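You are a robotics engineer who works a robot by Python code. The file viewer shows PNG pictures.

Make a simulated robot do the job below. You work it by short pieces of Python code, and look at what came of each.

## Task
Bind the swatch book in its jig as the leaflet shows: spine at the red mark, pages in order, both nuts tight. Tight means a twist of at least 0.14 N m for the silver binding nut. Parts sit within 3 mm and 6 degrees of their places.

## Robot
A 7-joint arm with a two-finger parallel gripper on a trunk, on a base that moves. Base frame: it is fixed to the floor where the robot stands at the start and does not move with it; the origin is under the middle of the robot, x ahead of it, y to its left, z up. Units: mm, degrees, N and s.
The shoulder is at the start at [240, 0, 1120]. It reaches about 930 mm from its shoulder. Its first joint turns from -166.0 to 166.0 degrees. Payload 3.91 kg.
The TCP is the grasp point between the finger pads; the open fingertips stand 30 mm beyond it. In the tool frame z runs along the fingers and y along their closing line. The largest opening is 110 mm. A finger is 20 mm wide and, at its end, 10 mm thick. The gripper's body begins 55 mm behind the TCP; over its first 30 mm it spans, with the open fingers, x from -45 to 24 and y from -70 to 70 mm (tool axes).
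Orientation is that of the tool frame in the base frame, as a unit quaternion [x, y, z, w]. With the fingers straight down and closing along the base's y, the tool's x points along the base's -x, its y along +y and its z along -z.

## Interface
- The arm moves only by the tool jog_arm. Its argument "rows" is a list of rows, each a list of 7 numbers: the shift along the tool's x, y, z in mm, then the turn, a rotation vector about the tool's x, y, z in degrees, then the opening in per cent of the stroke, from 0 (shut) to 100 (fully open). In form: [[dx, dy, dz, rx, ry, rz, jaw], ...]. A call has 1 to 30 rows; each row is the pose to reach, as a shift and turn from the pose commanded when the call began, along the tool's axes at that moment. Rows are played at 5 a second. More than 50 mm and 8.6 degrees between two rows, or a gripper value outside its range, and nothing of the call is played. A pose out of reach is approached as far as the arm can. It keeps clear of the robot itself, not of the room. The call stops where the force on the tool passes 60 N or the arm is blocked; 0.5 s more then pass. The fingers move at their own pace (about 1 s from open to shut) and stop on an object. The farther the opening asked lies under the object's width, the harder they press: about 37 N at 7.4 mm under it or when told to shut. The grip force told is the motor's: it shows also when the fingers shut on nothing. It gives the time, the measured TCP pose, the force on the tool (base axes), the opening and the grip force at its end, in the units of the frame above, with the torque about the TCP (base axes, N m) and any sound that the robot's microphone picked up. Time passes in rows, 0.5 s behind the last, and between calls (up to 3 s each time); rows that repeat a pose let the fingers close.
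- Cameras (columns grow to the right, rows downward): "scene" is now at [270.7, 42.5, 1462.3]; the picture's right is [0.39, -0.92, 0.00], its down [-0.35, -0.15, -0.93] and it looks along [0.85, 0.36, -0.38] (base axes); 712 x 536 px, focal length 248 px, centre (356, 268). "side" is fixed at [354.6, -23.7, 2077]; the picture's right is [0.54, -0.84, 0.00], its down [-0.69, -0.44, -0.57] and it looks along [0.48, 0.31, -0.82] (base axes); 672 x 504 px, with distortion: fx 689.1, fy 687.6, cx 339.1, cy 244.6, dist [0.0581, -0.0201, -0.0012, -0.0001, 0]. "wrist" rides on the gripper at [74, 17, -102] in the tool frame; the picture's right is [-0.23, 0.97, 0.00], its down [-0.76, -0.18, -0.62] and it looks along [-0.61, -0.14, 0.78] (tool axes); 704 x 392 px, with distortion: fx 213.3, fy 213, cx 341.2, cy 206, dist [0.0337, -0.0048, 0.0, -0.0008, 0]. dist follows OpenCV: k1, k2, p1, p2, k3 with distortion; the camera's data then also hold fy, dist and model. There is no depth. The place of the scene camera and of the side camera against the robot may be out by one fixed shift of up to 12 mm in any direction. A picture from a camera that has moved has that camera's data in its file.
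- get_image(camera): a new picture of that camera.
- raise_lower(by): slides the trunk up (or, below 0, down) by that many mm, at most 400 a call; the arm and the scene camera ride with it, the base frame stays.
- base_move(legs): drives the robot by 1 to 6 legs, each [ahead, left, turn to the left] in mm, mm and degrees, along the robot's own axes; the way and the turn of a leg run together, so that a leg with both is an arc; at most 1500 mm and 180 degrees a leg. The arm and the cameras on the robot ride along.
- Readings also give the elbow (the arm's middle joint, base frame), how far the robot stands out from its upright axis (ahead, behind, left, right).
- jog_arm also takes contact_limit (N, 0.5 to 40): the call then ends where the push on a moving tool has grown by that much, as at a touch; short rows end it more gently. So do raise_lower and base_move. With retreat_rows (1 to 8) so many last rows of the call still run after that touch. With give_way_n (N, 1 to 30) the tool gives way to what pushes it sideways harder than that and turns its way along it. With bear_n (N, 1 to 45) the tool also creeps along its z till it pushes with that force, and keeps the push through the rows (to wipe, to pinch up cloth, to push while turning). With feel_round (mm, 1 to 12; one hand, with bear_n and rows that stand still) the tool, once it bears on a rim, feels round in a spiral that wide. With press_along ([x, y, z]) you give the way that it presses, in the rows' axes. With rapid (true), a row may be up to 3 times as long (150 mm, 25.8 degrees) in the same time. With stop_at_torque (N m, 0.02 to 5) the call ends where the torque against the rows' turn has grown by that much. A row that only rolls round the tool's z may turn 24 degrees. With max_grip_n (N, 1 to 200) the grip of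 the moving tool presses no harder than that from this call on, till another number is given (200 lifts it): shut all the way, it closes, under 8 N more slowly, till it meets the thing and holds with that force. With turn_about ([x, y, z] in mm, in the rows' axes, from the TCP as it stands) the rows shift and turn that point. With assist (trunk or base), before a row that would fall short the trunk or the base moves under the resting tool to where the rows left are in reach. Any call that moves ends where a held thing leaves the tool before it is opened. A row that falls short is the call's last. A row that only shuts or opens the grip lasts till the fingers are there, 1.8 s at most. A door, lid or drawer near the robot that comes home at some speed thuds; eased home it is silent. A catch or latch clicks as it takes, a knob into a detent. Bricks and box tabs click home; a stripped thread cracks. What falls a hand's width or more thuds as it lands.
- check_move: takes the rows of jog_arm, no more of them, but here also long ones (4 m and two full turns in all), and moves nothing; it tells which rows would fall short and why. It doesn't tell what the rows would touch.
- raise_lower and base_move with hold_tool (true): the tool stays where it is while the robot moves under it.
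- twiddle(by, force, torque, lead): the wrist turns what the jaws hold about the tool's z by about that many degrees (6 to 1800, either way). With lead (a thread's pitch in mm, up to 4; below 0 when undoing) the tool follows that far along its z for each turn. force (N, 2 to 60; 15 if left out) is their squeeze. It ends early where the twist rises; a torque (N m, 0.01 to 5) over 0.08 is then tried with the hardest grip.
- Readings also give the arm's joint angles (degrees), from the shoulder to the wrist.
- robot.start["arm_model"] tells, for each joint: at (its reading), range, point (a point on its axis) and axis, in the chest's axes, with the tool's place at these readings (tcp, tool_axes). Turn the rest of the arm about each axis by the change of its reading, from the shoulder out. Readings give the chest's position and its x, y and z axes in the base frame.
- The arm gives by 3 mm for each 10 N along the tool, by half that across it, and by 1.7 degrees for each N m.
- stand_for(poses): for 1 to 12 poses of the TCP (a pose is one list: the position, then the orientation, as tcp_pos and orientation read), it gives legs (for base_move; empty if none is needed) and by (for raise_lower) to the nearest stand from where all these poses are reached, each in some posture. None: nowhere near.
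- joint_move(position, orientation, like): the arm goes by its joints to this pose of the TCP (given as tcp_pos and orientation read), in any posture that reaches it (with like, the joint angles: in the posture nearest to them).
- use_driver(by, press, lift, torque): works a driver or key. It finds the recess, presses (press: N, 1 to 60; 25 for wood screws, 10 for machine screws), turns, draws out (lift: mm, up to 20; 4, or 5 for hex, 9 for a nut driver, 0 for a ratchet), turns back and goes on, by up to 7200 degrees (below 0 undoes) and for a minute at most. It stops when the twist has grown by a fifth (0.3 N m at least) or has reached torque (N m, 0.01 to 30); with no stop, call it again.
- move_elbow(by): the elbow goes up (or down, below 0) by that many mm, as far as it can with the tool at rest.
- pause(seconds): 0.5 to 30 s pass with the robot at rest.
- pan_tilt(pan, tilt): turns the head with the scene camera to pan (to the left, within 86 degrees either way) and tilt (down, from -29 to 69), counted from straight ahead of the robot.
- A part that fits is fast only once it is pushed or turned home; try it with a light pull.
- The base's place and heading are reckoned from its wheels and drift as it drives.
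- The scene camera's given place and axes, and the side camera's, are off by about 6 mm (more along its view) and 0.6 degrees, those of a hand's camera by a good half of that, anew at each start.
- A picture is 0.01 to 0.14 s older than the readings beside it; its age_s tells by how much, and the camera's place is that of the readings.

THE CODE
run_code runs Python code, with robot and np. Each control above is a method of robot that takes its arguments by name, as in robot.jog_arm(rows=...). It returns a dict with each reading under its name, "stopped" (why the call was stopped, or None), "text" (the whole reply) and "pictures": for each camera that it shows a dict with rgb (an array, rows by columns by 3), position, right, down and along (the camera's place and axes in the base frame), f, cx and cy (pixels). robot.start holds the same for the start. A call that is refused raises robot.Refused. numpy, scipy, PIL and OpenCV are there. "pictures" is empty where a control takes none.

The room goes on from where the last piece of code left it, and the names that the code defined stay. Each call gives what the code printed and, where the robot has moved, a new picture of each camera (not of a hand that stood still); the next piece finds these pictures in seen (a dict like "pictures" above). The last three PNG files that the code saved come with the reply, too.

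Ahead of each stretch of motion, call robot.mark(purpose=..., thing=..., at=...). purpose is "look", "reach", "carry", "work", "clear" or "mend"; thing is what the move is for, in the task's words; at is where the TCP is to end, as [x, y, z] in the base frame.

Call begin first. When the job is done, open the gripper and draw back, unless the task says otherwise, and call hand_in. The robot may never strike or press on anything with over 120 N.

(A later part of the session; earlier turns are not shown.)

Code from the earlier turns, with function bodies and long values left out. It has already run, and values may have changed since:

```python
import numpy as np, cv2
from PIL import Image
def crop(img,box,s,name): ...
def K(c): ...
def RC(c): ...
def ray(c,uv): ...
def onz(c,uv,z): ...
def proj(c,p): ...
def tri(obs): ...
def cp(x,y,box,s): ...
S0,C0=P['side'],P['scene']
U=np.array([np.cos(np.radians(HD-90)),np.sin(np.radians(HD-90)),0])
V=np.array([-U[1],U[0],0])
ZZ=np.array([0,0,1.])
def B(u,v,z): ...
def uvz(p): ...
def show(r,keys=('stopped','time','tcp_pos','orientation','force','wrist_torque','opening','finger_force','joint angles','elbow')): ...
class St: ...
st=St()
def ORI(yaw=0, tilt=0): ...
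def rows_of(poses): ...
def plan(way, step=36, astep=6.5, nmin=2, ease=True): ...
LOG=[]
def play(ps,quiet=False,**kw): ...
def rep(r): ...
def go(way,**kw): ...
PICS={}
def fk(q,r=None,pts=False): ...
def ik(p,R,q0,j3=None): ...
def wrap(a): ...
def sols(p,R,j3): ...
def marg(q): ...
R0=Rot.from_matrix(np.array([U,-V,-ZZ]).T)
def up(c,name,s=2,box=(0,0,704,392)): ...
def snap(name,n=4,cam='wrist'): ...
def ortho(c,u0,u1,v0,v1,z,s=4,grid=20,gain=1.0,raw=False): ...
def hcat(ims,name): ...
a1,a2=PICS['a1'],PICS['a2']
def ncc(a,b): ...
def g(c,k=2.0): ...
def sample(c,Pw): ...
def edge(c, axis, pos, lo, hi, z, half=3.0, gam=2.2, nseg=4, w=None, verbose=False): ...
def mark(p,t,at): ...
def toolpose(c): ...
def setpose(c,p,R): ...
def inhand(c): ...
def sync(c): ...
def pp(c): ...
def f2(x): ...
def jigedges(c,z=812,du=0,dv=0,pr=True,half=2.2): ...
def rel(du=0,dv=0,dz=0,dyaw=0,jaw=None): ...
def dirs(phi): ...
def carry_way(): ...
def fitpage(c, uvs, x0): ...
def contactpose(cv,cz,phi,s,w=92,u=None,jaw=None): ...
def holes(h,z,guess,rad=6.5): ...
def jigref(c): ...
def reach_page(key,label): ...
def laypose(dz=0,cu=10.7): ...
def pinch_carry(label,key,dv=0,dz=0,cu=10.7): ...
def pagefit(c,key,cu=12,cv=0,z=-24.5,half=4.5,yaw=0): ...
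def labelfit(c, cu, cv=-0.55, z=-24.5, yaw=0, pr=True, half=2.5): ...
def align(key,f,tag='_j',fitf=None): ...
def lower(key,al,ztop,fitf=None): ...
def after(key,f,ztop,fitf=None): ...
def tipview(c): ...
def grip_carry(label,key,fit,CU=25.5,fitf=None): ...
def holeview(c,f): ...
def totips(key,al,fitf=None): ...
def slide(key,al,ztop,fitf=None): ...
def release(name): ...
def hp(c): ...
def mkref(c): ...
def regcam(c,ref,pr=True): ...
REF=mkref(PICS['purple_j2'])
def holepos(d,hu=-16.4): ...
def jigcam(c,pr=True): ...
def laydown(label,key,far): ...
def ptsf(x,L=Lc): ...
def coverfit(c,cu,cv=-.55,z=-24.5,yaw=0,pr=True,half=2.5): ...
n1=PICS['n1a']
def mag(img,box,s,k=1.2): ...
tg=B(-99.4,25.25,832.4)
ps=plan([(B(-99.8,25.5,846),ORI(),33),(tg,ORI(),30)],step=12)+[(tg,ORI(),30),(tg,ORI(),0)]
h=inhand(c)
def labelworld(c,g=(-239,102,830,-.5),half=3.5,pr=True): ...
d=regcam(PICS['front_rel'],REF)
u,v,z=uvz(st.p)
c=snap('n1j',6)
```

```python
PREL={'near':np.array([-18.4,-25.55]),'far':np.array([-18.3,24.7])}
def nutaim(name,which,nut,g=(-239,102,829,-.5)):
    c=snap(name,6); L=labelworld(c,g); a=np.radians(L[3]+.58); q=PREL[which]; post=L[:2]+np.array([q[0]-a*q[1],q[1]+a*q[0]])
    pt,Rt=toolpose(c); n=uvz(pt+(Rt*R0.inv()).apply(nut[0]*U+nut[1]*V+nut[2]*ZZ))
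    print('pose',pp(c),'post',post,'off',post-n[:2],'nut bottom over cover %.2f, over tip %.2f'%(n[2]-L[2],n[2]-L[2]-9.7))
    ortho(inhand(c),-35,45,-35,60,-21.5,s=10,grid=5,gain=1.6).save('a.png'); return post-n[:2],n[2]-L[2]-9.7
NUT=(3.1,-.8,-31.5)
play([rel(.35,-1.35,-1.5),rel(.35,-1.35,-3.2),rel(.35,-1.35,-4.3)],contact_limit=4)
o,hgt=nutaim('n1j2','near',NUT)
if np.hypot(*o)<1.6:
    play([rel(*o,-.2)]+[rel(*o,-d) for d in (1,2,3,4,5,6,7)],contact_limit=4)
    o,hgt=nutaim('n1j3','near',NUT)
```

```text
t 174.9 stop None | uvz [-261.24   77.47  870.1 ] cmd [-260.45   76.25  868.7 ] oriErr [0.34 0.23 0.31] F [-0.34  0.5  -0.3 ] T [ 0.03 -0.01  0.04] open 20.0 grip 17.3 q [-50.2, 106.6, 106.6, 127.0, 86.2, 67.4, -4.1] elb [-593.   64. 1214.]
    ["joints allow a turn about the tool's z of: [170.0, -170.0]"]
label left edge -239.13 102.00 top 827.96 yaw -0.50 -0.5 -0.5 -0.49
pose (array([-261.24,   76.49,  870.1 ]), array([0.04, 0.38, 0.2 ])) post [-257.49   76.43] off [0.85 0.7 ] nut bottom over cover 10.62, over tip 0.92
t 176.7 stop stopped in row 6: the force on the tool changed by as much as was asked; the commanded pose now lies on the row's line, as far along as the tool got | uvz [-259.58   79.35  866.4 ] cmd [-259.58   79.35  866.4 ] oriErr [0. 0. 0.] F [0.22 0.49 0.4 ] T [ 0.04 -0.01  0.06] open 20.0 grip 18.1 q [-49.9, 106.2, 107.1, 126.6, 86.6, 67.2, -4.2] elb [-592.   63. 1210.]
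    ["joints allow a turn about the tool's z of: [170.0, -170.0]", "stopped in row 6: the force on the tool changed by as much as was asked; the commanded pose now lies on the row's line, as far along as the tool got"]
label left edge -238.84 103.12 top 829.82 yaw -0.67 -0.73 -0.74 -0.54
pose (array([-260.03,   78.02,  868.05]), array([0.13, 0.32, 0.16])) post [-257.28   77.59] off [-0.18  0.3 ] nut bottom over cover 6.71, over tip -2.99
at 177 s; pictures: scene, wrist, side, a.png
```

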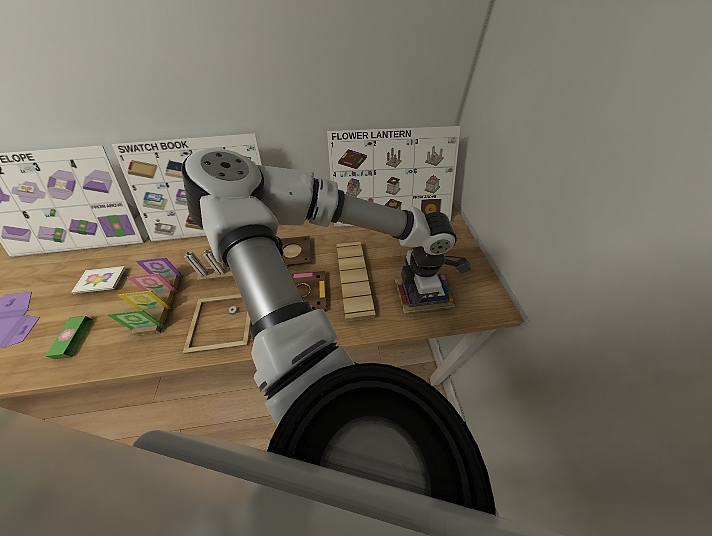

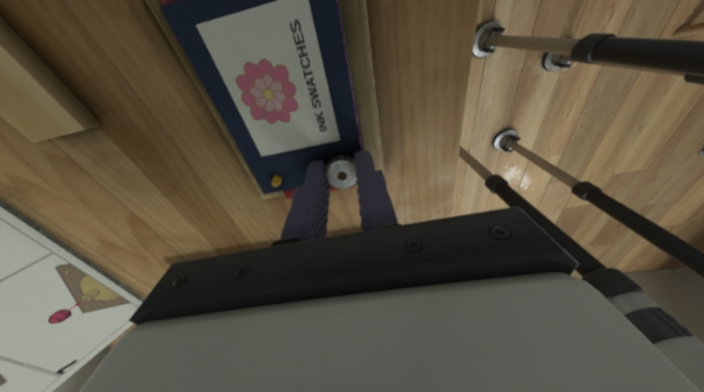

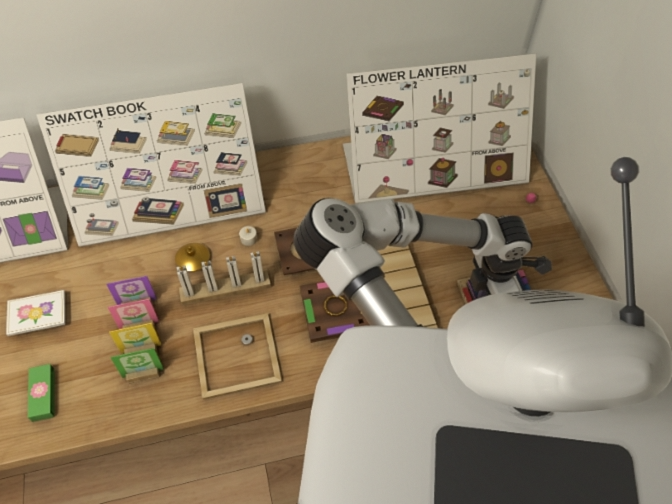

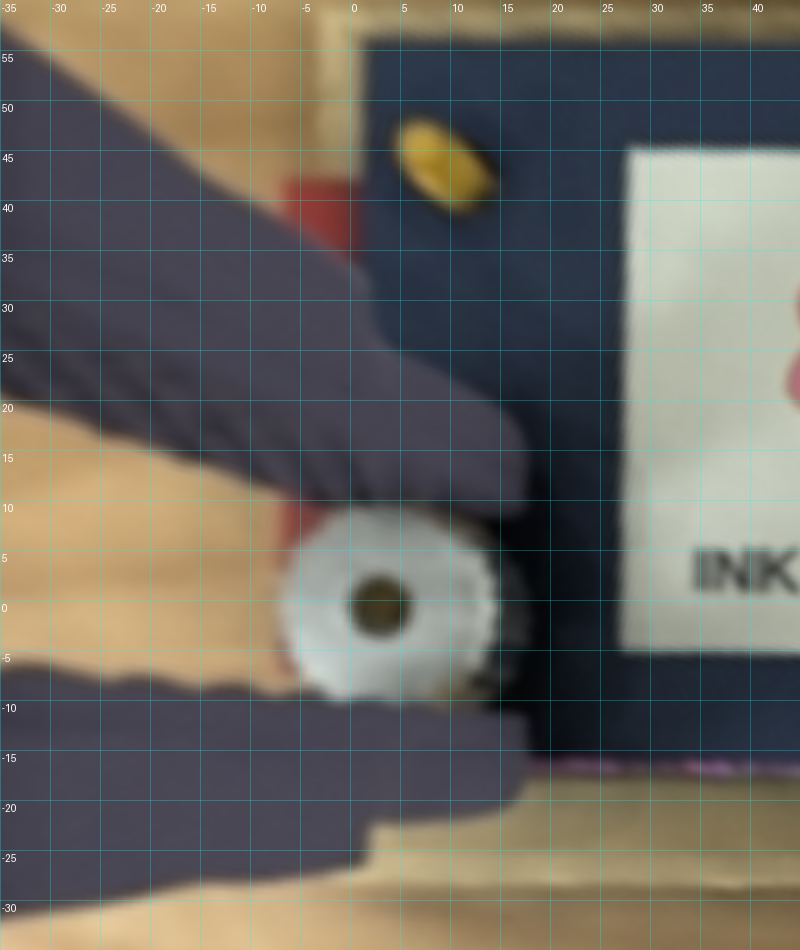

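```python
mark('work','first silver nut, screwed down',st.p-6*ZZ)
r=robot.twiddle(by=360,force=15,torque=0.2,lead=1.0); st.r=r; print(r['text'])
c=snap('n1t1',6); sync(c); st.jaw=r['opening']/1.1; print(pp(c)); up(g(c,1.4),'a.png',3,(150,0,560,260))
```

```text
time: 202.2
tcp_pos: [1116.0, 85.1, 866.2]
orientation: [0.927, -0.374, -0.001, -0.004]
force: [-0.9, 0.6, 0.6]
mean force: [0.05, -0.02, -0.02]
wrist_torque: [0.01, -0.01, 0.0]
opening: 31.7
finger_force: 0.0
joint angles: [-49.7, 107.3, 108.0, 126.9, 86.5, 65.9, -4.1]
elbow: [870.4, 301.0, 1217.6]
trunk travel left (down, up): [-636.0, 47.0]
robot x, y, heading: [533.3, -129.5, 25.6]
stands out: [678.0, 340.0, 340.0, 340.0]
chest position: [660.7, -67.5, 1120.8]
chest axes: [[0.9013, 0.4332, 0.0], [-0.4332, 0.9013, 0.0], [0.0, 0.0, 1.0]]
head pan, tilt: [11.9, 51.9]
fingers rolled: 360.0
strokes: 4
(array([-261.9 ,   77.73,  865.26]), array([ 0.39,  0.42, -0.17]))
at 202 s; pictures: scene, wrist, side, a.png
```

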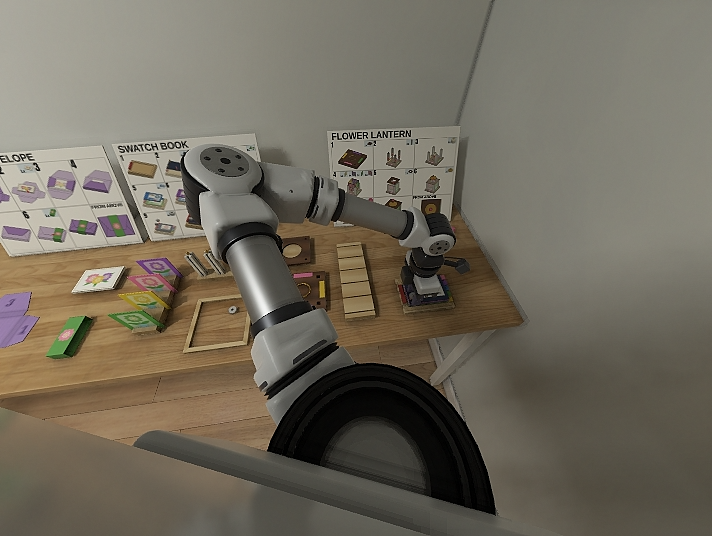

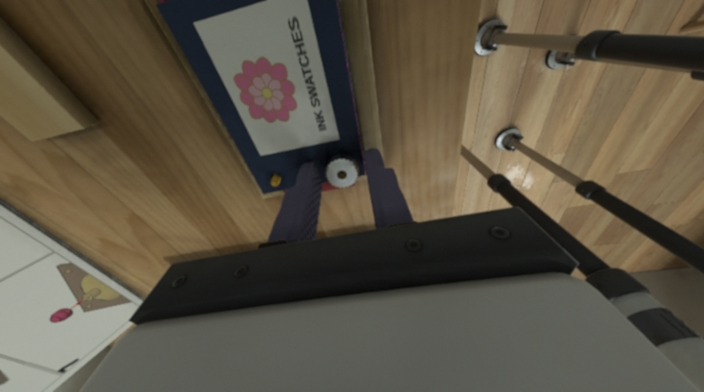

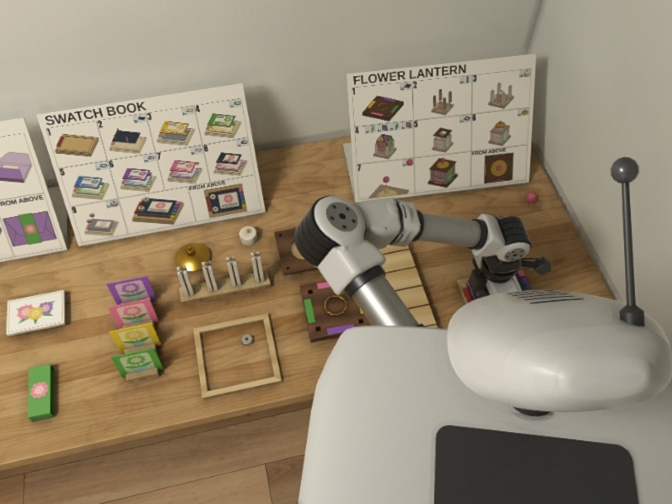

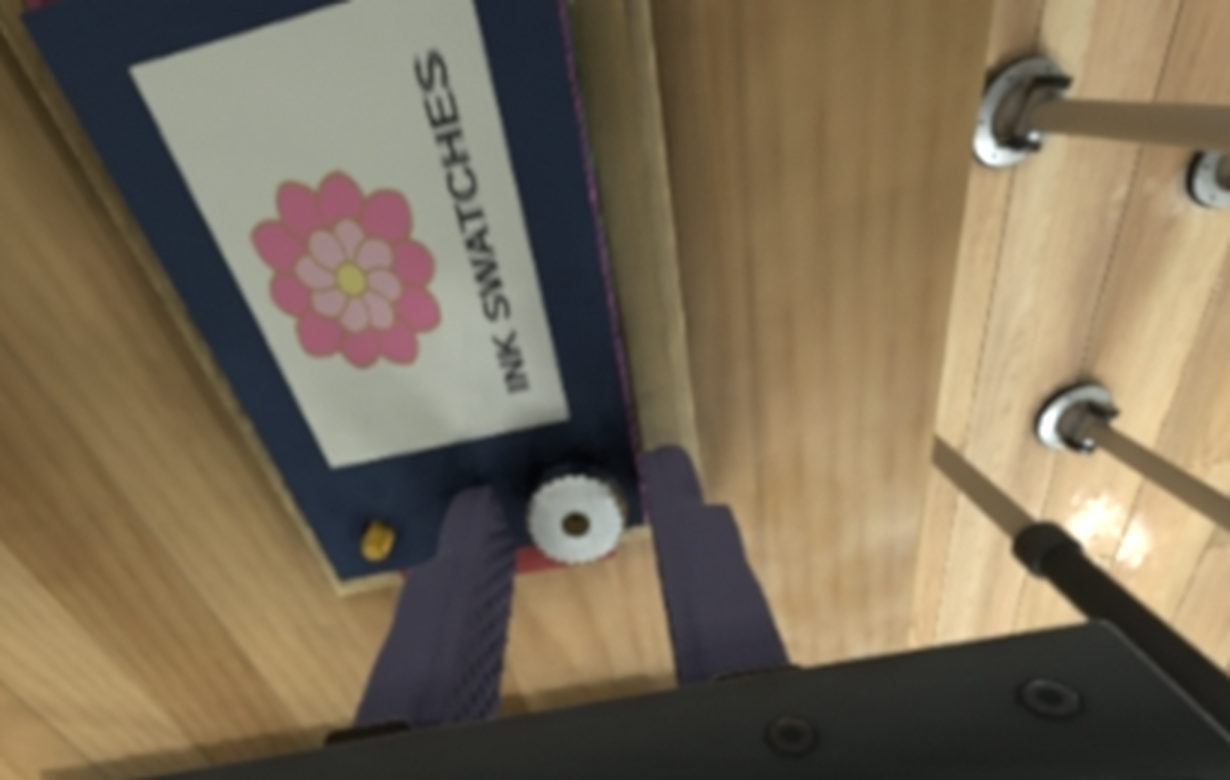

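```python
def nutheight(name,which,pr=True,g=(-239,102,829,-.5)):
    c=PICS[name]; L=labelworld(c,g,pr=False); a=np.radians(L[3]+.58); q=PREL[which]; post=L[:2]+np.array([q[0]-a*q[1],q[1]+a*q[0]])
    h=inhand(c); z=-21.5; gu,gv=4,-.5
    im=ortho(h,gu-6,gu+6,gv-6,gv+6,z,s=10,raw=True).mean(2); im=cv2.GaussianBlur(im,(0,0),15); i,j=np.unravel_index(np.argmin(im[15:-15,15:-15]),im[15:-15,15:-15].shape)
    ho=holes(h,z,[(gu-6+(j+15)/10,gv+6-(i+15)/10)],rad=6.0)[0]
    uv=proj(h,B(ho[0],ho[1],z)); o,v=ray(c,uv); o=uvz(o); v=np.array([v@U,v@V,v[2]]); t=(post[0]-o[0])/v[0]; p=o+t*v
    if pr: print(name,'hole in hand',ho,'nut top over cover %.2f'%(p[2]-L[2]),'v off %.2f'%(p[1]-post[1]),'fingertips over cover %.2f'%(pp(c)[0][2]-29.3-L[2]),'label',L)
    return p[2]-L[2]
nutheight('n1j3','near');nutheight('n1t1','near')
hcat([ortho(inhand(PICS[n]),-20,30,-25,25,-21.5,s=12,grid=5,gain=1.4) for n in ('n1j3','n1t1')],'a.png')
```

```text
n1j3 hole in hand [ 3.15 -0.56  6.62] nut top over cover 16.23 v off -0.02 fingertips over cover 8.93 label [-238.84  103.12  829.82   -0.67]
n1t1 hole in hand [ 4.15 -0.62  6.62] nut top over cover 15.23 v off -0.20 fingertips over cover 8.11 label [-239.77  103.01  827.85   -0.83]
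at 202 s; pictures: a.png
```

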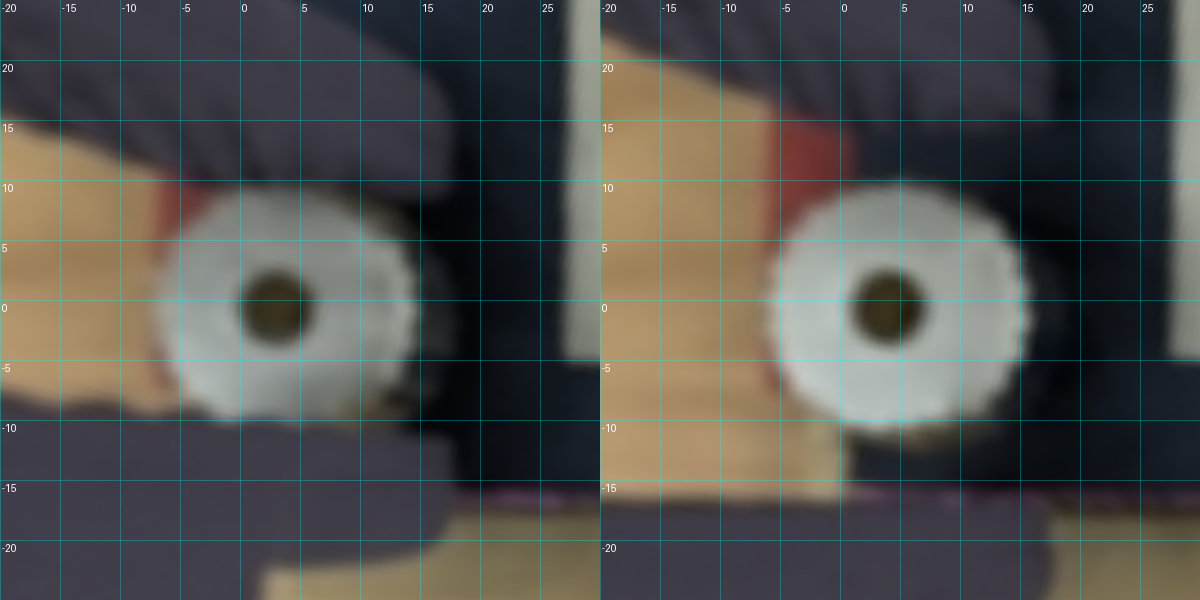

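```python
import time; t0=time.time()
def tw(by,name,which,torque=0.2,force=15):
    r=robot.twiddle(by=by,force=force,torque=torque,lead=1.0); st.r=r; rep(r)
    c=snap(name,6); sync(c); st.jaw=r['opening']/1.1; print(pp(c)); up(g(c,1.4),'a.png',3,(150,0,560,260))
    try: nutheight(name,which)
    except Exception as e: print('no height',e)
    return r
r=tw(1800,'n1t2','near'); print(time.time()-t0)
```

```text
t 275.8 stop the twist at the wrist rose to the torque asked for | uvz [-261.98   79.68  862.1 ] cmd [-261.9    77.73  865.26] oriErr [ 0.36  0.42 39.01] F [-0.   -0.14  0.8 ] T [-0.   -0.01  0.01] open 32.1 grip 0.0 q [-48.4, 108.9, 109.7, 126.3, 85.1, 64.5, -42.5] elb [-582.   68. 1225.]
    ['mean force: [-0.25, 0.15, 0.02]', 'fingers rolled: 1090.0', 'strokes: 9', 'stopped: the twist at the wrist rose to the torque asked for']
(array([-259.45,   77.75,  861.92]), array([ 0.26,  1.12, 38.71]))
n1t2 hole in hand [ 4.59 -0.62  6.71] nut top over cover 12.28 v off 0.71 fingertips over cover 4.29 label [-237.1   104.82  828.34   -1.15]
127.52954125404358
at 276 s; pictures: scene, wrist, side, a.png
```

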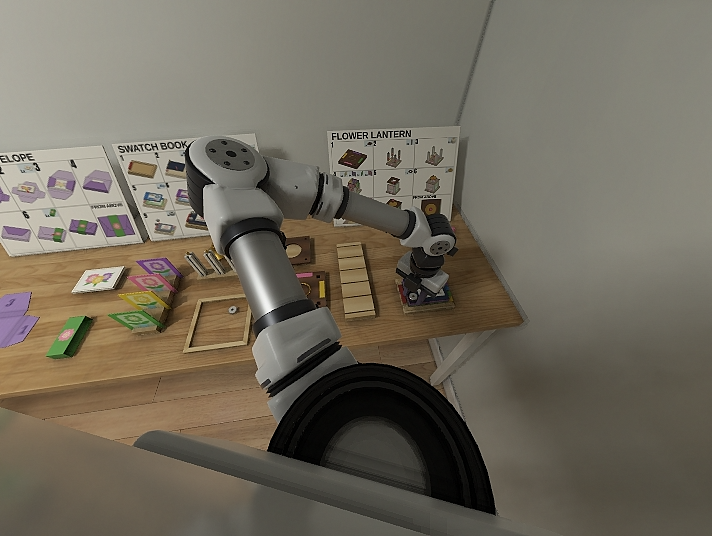

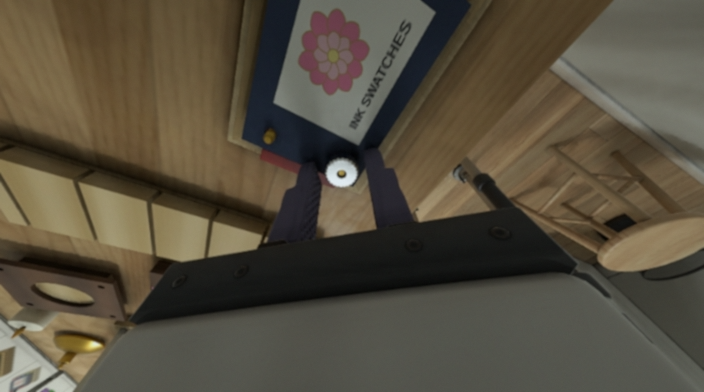

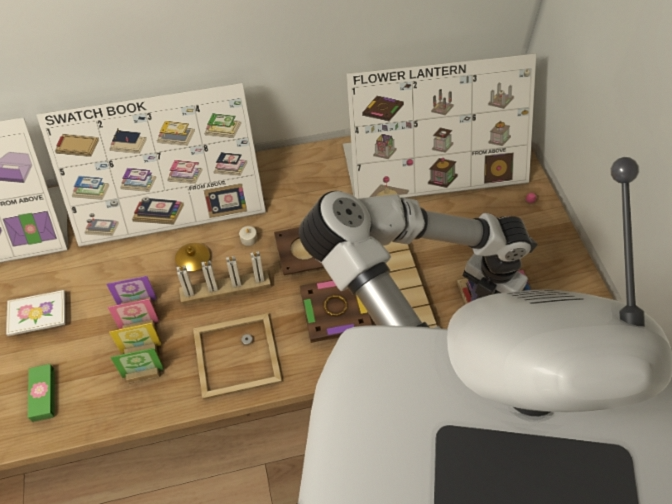

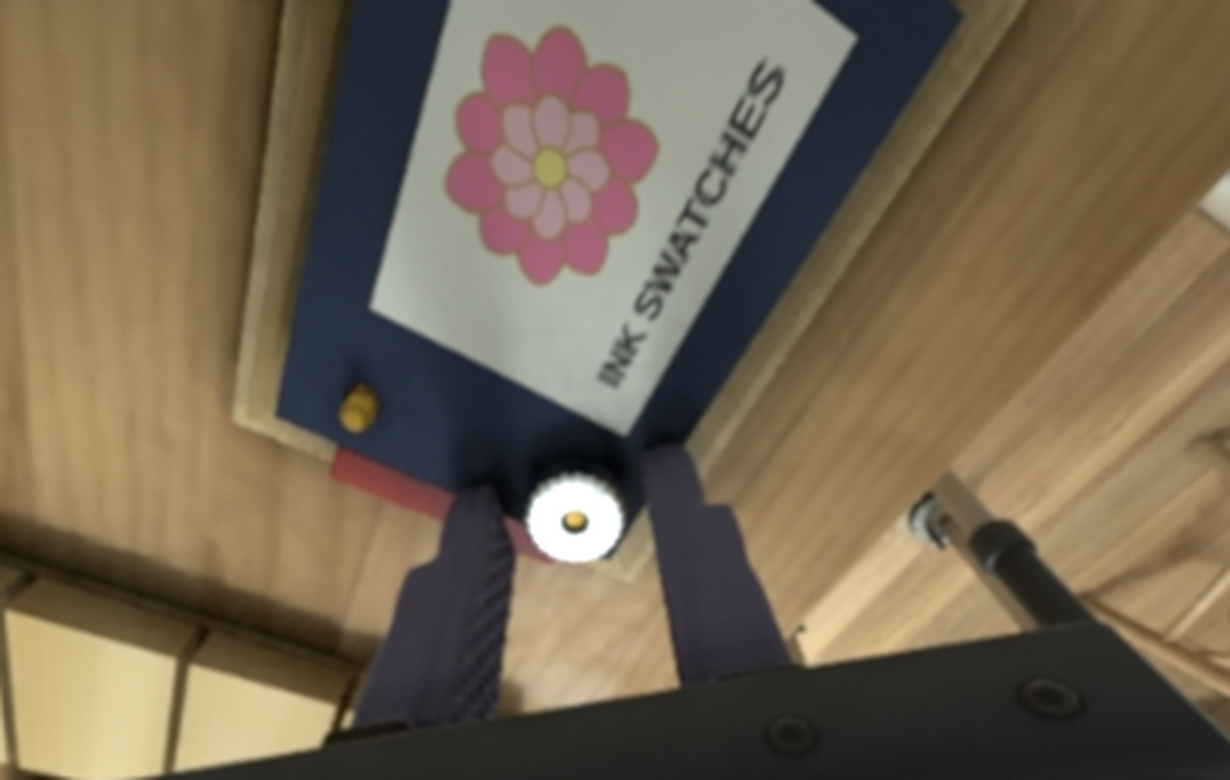

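```python
ortho(inhand(PICS['n1t2']),-15,30,-22,22,-22,s=18,grid=5,gain=1.0).save('a.png')
sc=snap('sc4',5,'scene'); sd=snap('sd4',5,'side')
sd2=dict(sd); sd2['position']=sd['position']+20.5*U-22*V
hcat([ortho(sd2,-900,-620,-10,330,811,s=3,gain=1.2),ortho(sc,-900,-620,-10,330,811,s=3,gain=1.2)],'b.png')
```

```text
at 276 s; pictures: a.png, b.png
```

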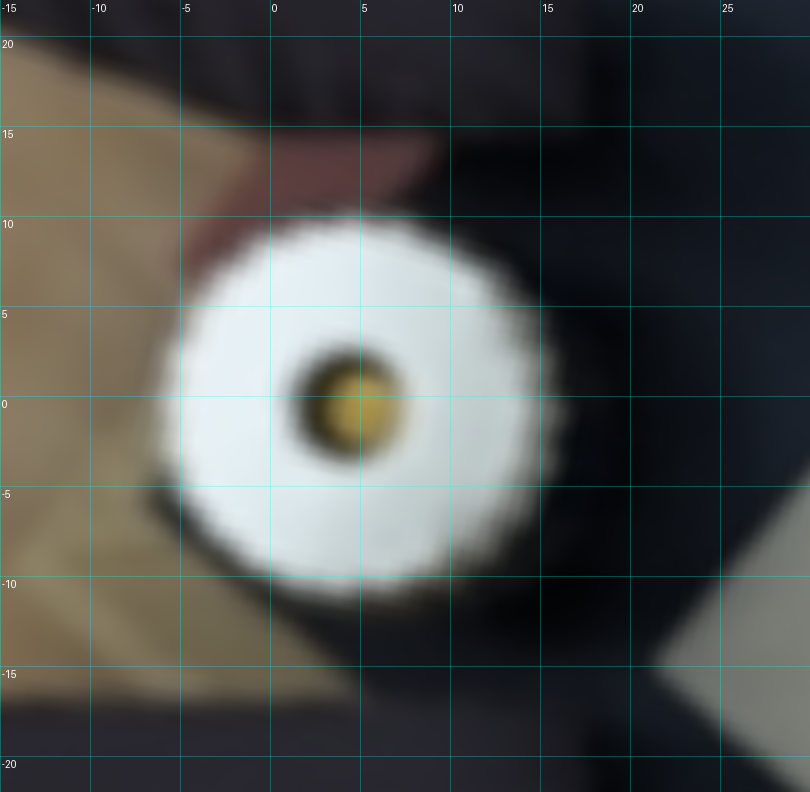

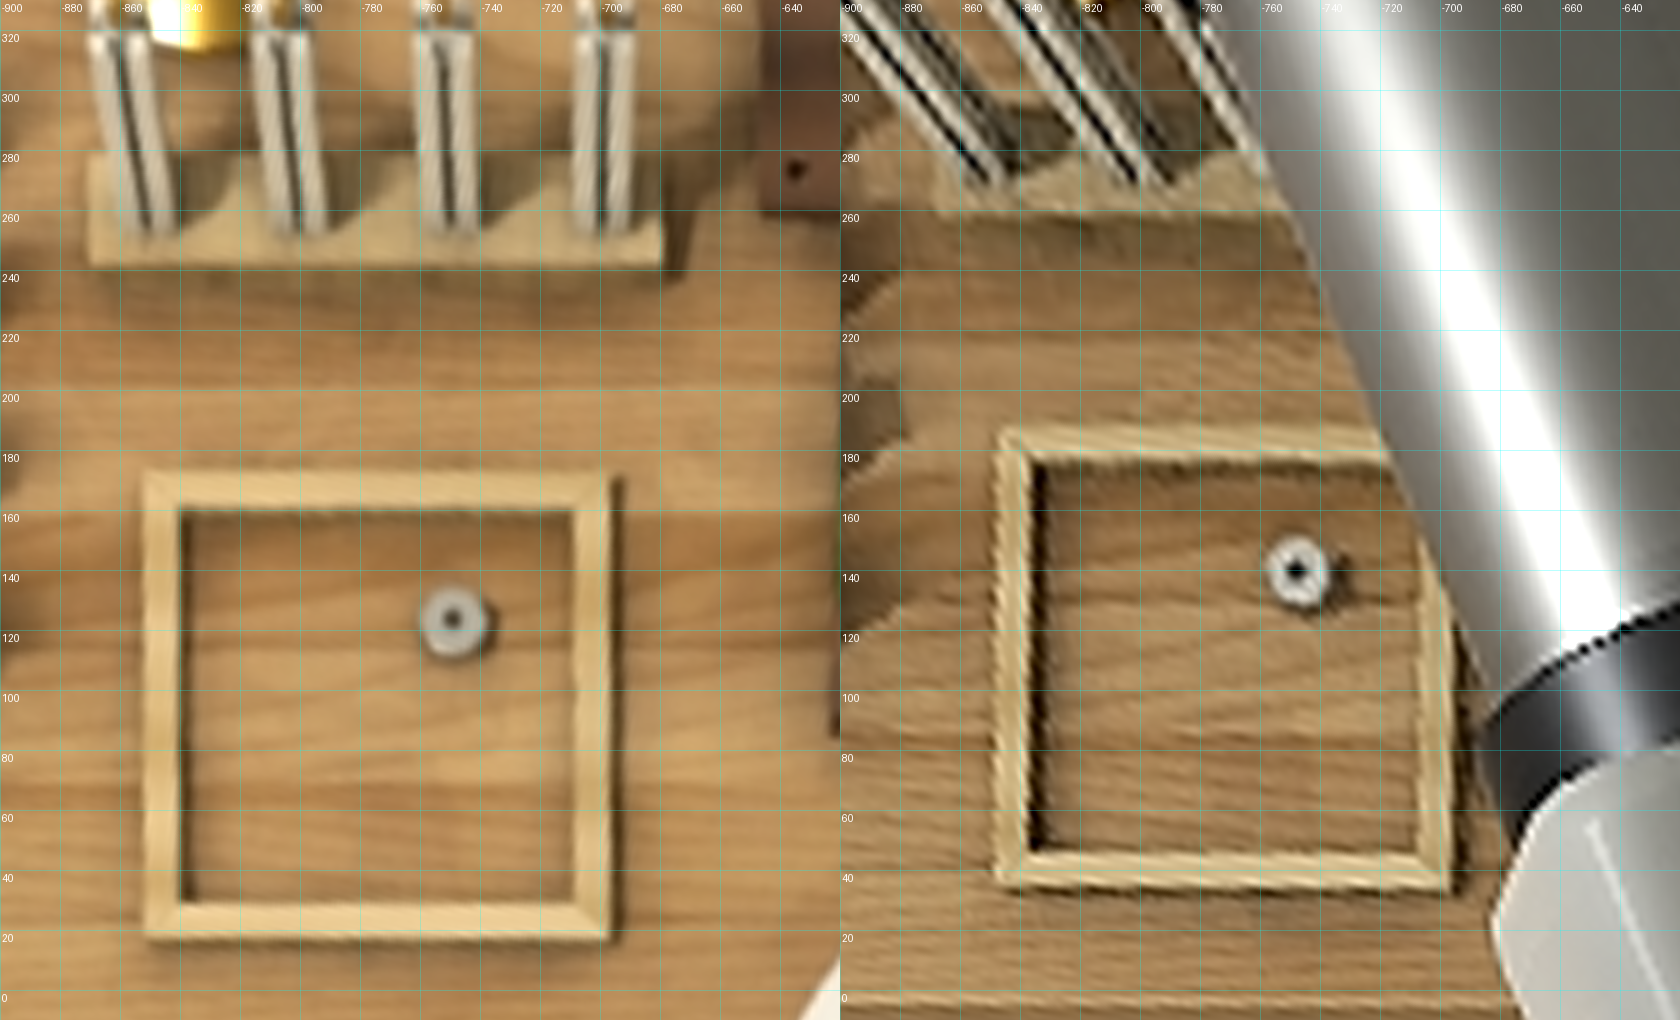

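```python
u,v,z=uvz(st.p)
way=[(B(u-1,v,z+24),st.R,32),(B(-340,92,912),ORI(28),34),(B(-660,122,908),ORI(5),36),(B(-752,124.5,868),ORI(),36)]
ps=plan(way,step=40); ck=robot.check_move(rows=rows_of(ps))['text']; print(len(ps),ck)
if 'every row is in reach' in ck:
    mark('reach','second silver nut',B(-752,124.5,832.4))
    play(ps,max_grip_n=200)
    c=snap('n2a',6); print(pp(c)); ortho(c,-800,-690,75,180,810.7,s=9,grid=5,gain=1.3).save('a.png')
    print(holes(c,810.7,[(-749,124)],rad=6))
```

```text
16 every row is in reach
t 279.4 stop None | uvz [-753.39  125.74  868.8 ] cmd [-752.   124.5  868. ] oriErr [-0.06  0.15  0.31] F [ 0.36  0.21 -0.5 ] T [ 0.    0.   -0.02] open 39.5 grip 0.1 q [-109.4, 102.0, 106.5, 106.3, 82.6, 71.3, 75.5] elb [-803. -214. 1183.]
    ["joints allow a turn about the tool's z of: [90.0, -200.0]"]
(array([-753.69,  125.  ,  868.99]), array([-0.19,  0.11,  0.2 ]))
[[-749.23  123.93    9.38]]
at 279 s; pictures: scene, wrist, side, a.png
```

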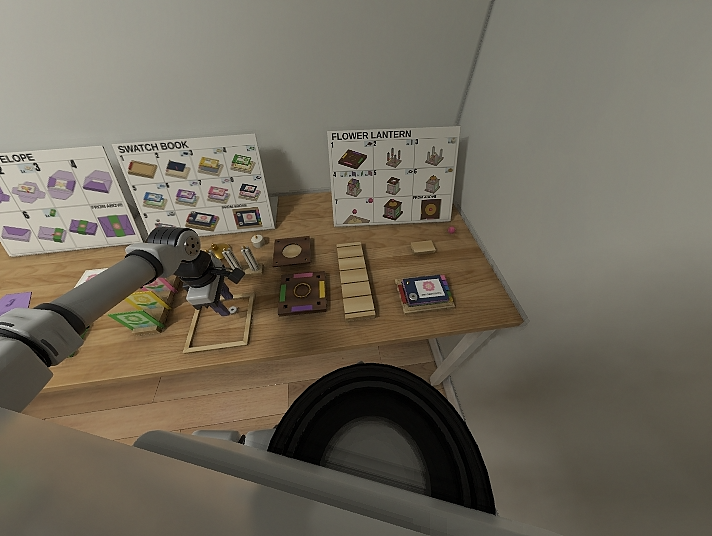

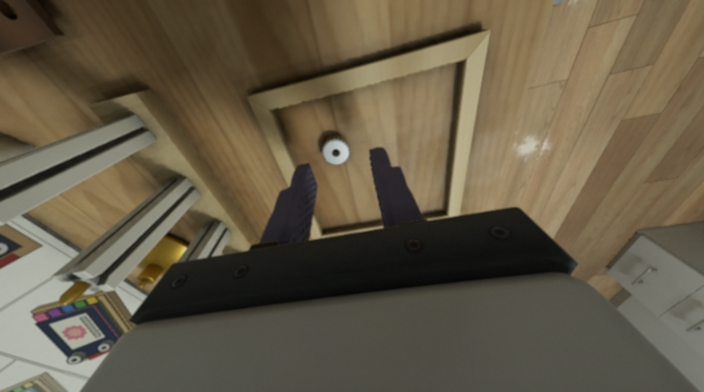

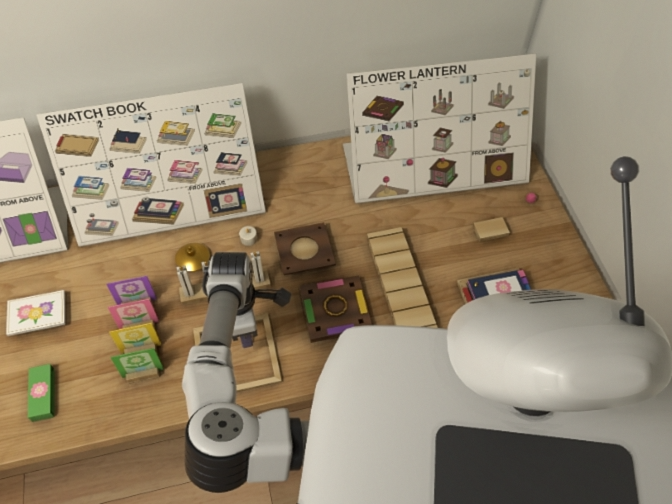

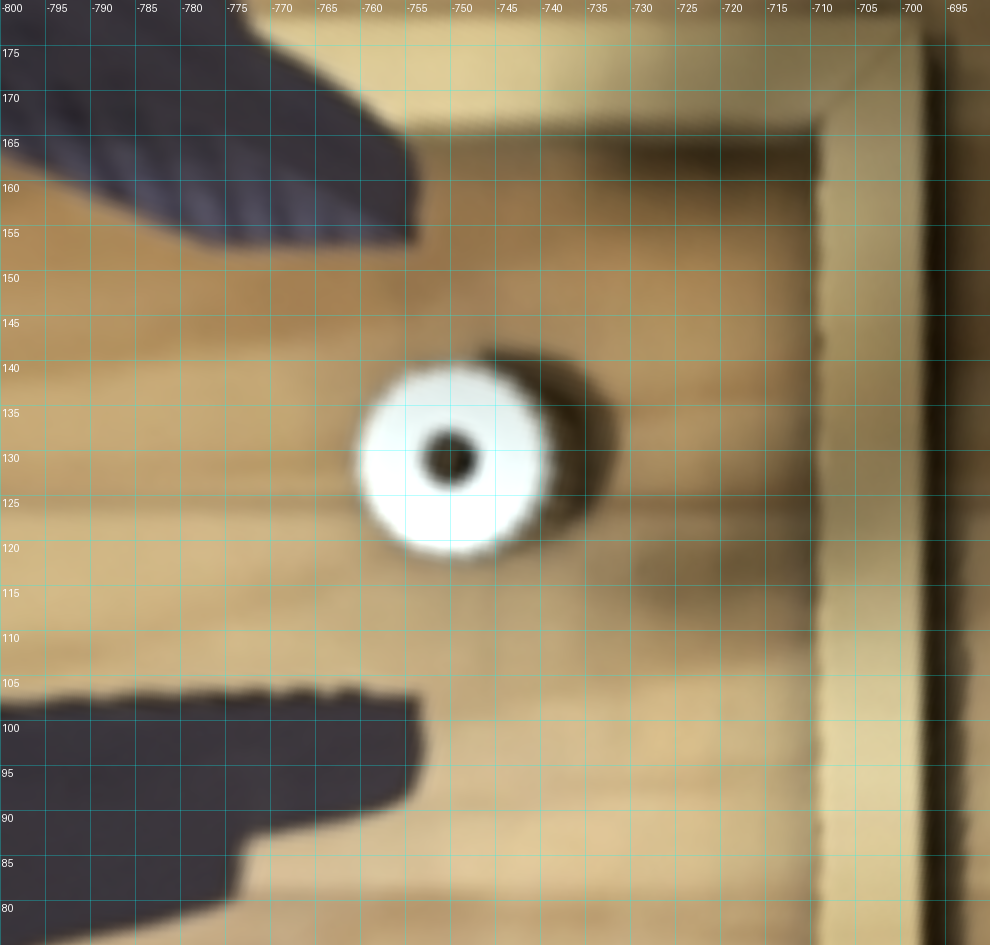

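```python
sync(PICS['n2a']); tg=B(-753.7,129.55,832.6)
ps=plan([(B(-753.7,129.4,848),ORI(),31),(tg,ORI(),29)],step=12)+[(tg,ORI(),29),(tg,ORI(),0)]
r=play(ps,max_grip_n=20)
c=snap('n2g',6); print(pp(c)); h=inhand(c); print(holes(h,-21.5,[(3.5,-.6)],rad=6))
hcat([ortho(inhand(PICS[n]),-20,30,-25,25,-21.5,s=13,grid=5,gain=1.4) for n in ('n1g','n2g')],'a.png')
```

```text
t 282.2 stop None | uvz [-754.04  129.    831.5 ] cmd [-753.7   129.55  832.6 ] oriErr [ 0.28 -0.24 -0.05] F [ 0.06 -0.35  0.5 ] T [0. 0. 0.] open 0.0 grip 2.1 q [-107.9, 98.9, 109.8, 104.6, 86.0, 68.5, 75.4] elb [-801. -205. 1165.]
    ['mean force: [-0.24, -0.02, -0.19]', "joints allow a turn about the tool's z of: [90.0, -250.0]"]
(array([-754.51,  127.97,  832.03]), array([ 0.27, -0.04, -0.09]))
[[ 3.5 -2.2  8.6]]
at 282 s; pictures: scene, wrist, side, a.png
```

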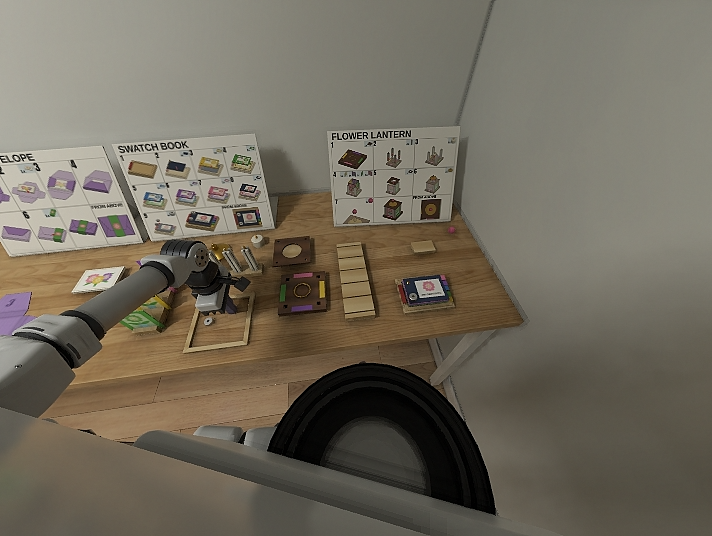

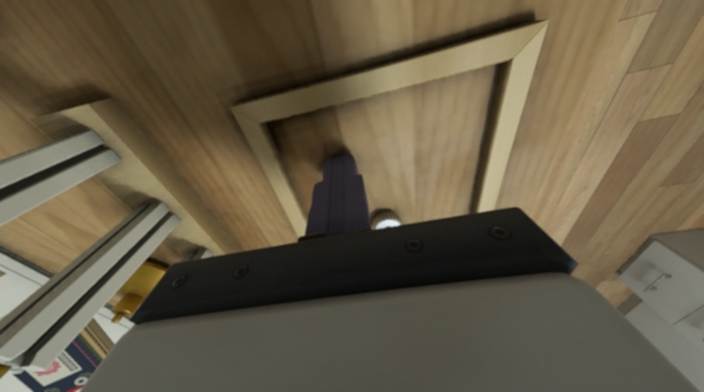

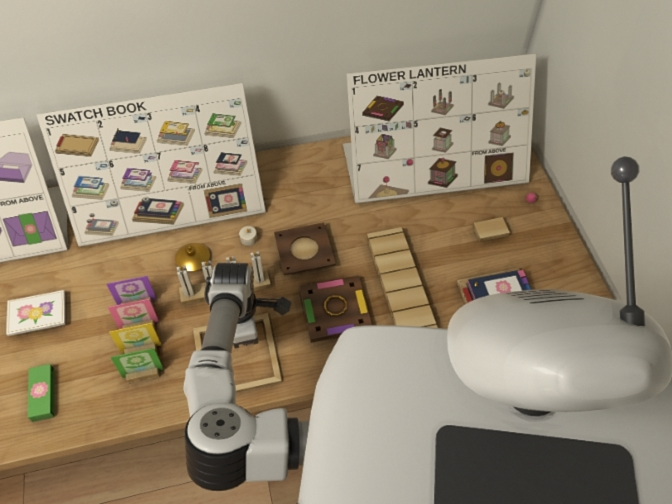

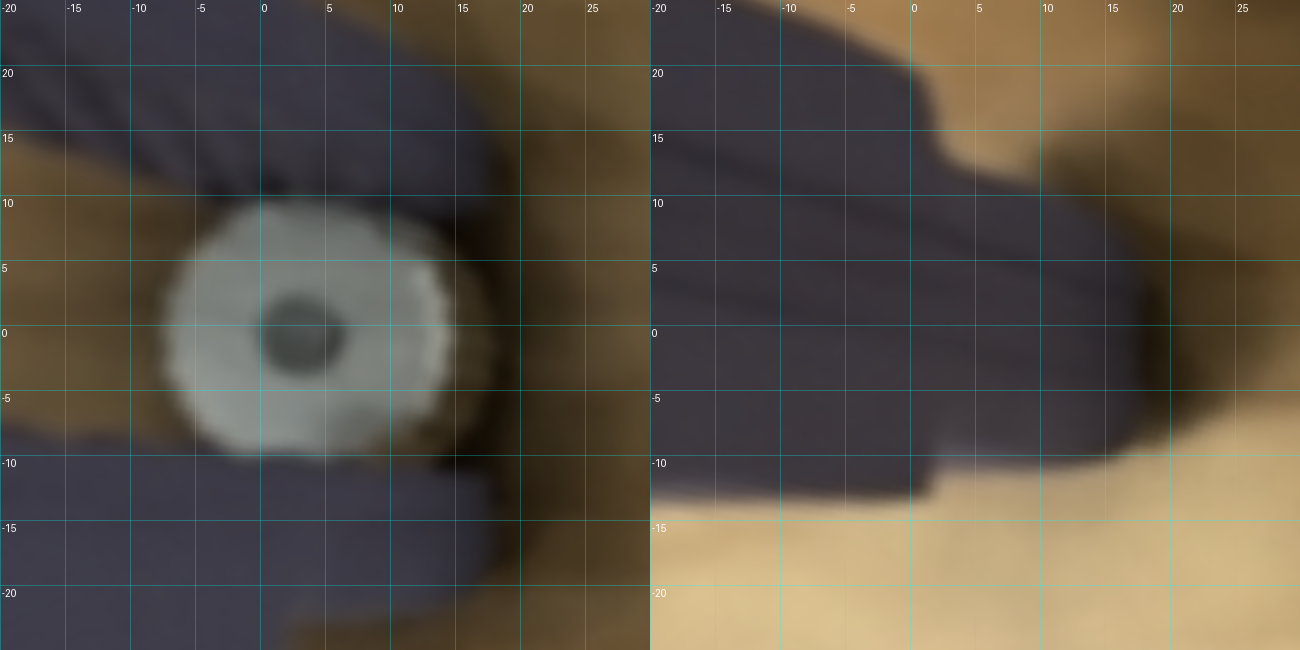

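```python
print(LOG[-1]['text'])
n2a,n2g=PICS['n2a'],PICS['n2g']
sc=snap('sc5',6,'scene')
hcat([ortho(n2a,-860,-670,0,200,808,s=3.2,grid=10,gain=1.2),ortho(n2g,-860,-670,0,200,808,s=3.2,grid=10,gain=1.2),ortho(sc,-860,-670,0,200,808,s=3.2,grid=10,gain=1.2)],'a.png')
sd=PICS['sd4']; sd2=dict(sd); sd2['position']=sd['position']+20.5*U-22*V
for nm,c in (('n2a',n2a),('n2g',n2g)):
    print(nm,'far outer',f2(edge(c,'v',178,-750,-705,808,half=4,w=[-1,-1,-1])),'far inner',f2(edge(c,'v',167,-745,-715,808,half=4,w=[1,1,1])),'near inner',f2(edge(c,'v',34,-790,-720,808,half=5,w=[-1,-1,-1])),'near outer',f2(edge(c,'v',23,-790,-720,808,half=5,w=[1,1,1])))
print('side',f2(edge(sd2,'v',174,-840,-710,808,half=5,w=[-1,-1,-1])),f2(edge(sd2,'v',162,-830,-715,808,half=5,w=[1,1,1])),f2(edge(sd2,'v',31,-830,-715,808,half=5,w=[-1,-1,-1])),f2(edge(sd2,'v',20,-840,-710,808,half=5,w=[1,1,1])))
```

```text
time: 282.2
tcp_pos: [797.2, 462.6, 831.5]
orientation: [0.927, -0.375, 0.001, -0.003]
force: [-0.2, -0.3, 0.5]
mean force: [-0.24, -0.02, -0.19]
wrist_torque: [0.0, 0.0, 0.0]
opening: 0.0
finger_force: 2.1
joint angles: [-107.9, 98.9, 109.8, 104.6, 86.0, 68.5, 75.4]
elbow: [531.4, 255.4, 1165.4]
joints allow a turn about the tool's z of: [90.0, -250.0]
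trunk travel left (down, up): [-636.0, 47.0]
robot x, y, heading: [533.3, -129.5, 25.6]
stands out: [554.0, 340.0, 467.0, 340.0]
chest position: [660.7, -67.5, 1121.2]
chest axes: [[0.9013, 0.4332, 0.0], [-0.4332, 0.9013, 0.0], [0.0, 0.0, 1.0]]
head pan, tilt: [11.9, 51.9]
n2a far outer (178.89, 0.2) far inner (167.67, -1.05) near inner (35.23, -0.1) near outer (24.23, -0.08)
n2g far outer (177.43, 0.76) far inner (166.2, -0.72) near inner (34.1, -0.27) near outer (23.12, -0.26)
side (174.2, -0.23) (162.92, -0.03) (29.72, 0.03) (19.01, -0.04)
at 282 s; pictures: a.png
```

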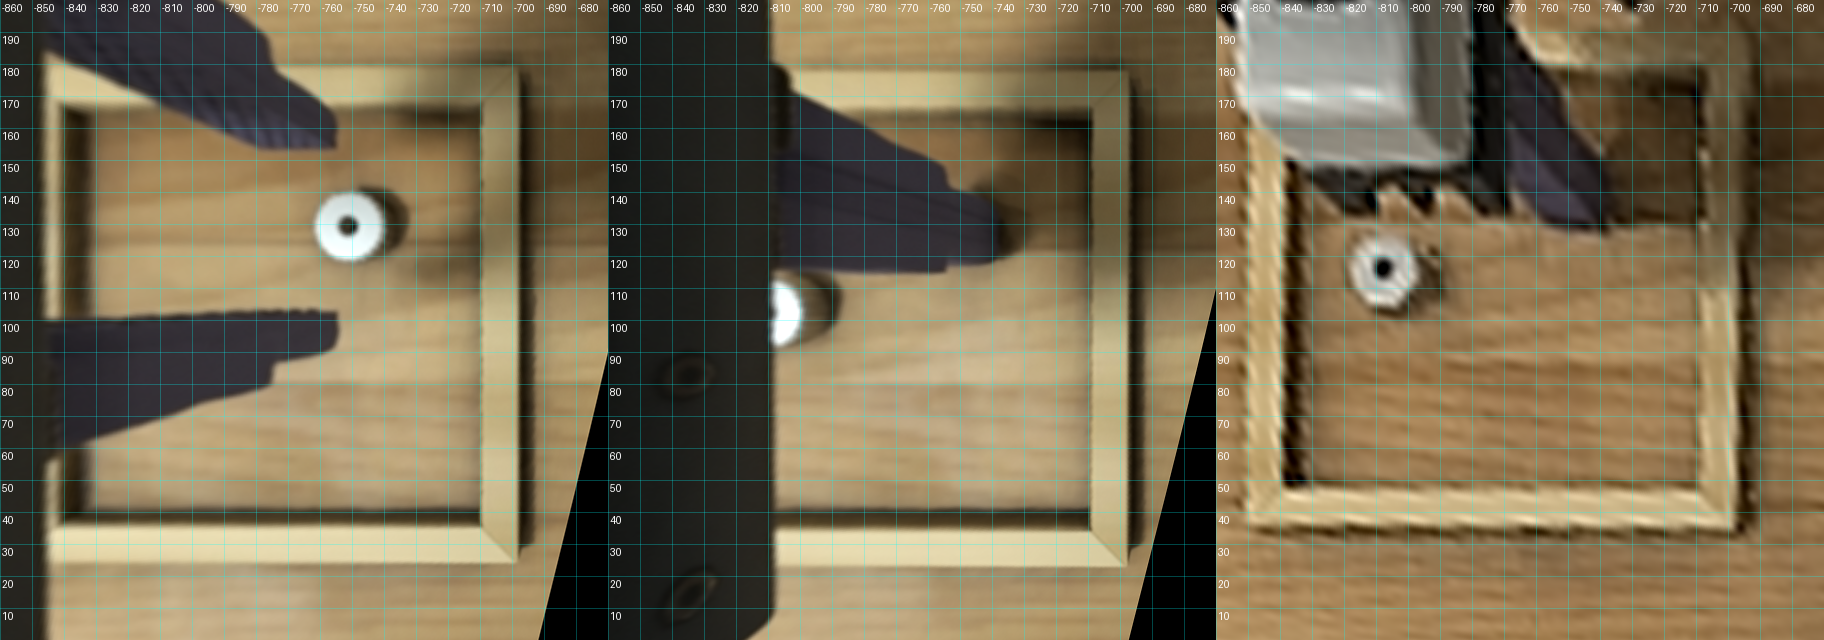

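```python
def shifted(c,du,dv,dz): d=dict(c); d['position']=c['position']+du*U+dv*V+dz*ZZ; return d
# bring n2g into n2a's frame by the frame's top
def fr(c): return [edge(c,'v',178.5,-750,-705,808,half=4,w=[-1,-1,-1])[0],edge(c,'v',24,-790,-720,808,half=4,w=[1,1,1])[0],edge(c,'u',-698,40,170,808,half=4,w=[-1,-1,-1])[0]]
A_=fr(n2a); d=n2g
for it in range(3):
    B_=fr(d); cp_=uvz(d['position']); k=(B_[0]-B_[1])/(A_[0]-A_[1])
    d=dict(d); d['position']=B(A_[2]+(cp_[0]-B_[2])/k,A_[1]+(cp_[1]-B_[1])/k,808+(cp_[2]-808)/k)
print(A_,fr(d),uvz(d['position'])-uvz(n2g['position']))
def ncc(a,b,s=6):
    a=a.mean(2);b=b.mean(2);a=a-cv2.GaussianBlur(a,(0,0),s);b=b-cv2.GaussianBlur(b,(0,0),s);return (a*b).sum()/np.sqrt((a*a).sum()*(b*b).sum())
for box in [(-790,-720,-30,12),(-790,-718,46,85),(-770,-690,190,235)]:
    zs=np.arange(780,812,.5);s_=[ncc(ortho(n2a,*box,z,2,raw=True),ortho(d,*box,z,2,raw=True)) for z in zs];print(box,zs[np.argmax(s_)],max(s_))
for nm,c in (('n2a',n2a),('n2g',d)): print(nm,'front edge at z800.5',f2(edge(c,'v',-15,-790,-720,800.5,half=7)))
print('n1a',f2(edge(PICS['n1a'],'v',-19,-120,-60,800.5,half=6)),'a1',f2(edge(a1,'v',-17,-260,-200,800.5,half=6)))
hcat([ortho(PICS['n1a'],-115.7,-75.7,4.7,44.7,810.7,s=15,grid=5,gain=1.3),ortho(n2a,-770,-730,109,149,810.7,s=15,grid=5,gain=.8)],'a.png')
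```

```text
[np.float64(178.89), np.float64(24.23), np.float64(-698.19)] [np.float64(178.89), np.float64(24.23), np.float64(-698.19)] [-0.56  1.31  0.29]
(-790, -720, -30, 12) 796.5 0.41477165
(-790, -718, 46, 85) 797.0 0.57773453
(-770, -690, 190, 235) 799.0 0.9308875
n2a front edge at z800.5 (-12.46, 10.78)
n2g front edge at z800.5 (-10.89, 1.95)
n1a (-18.82, 0.12) a1 (-16.78, 0.16)
at 282 s; pictures: a.png
```

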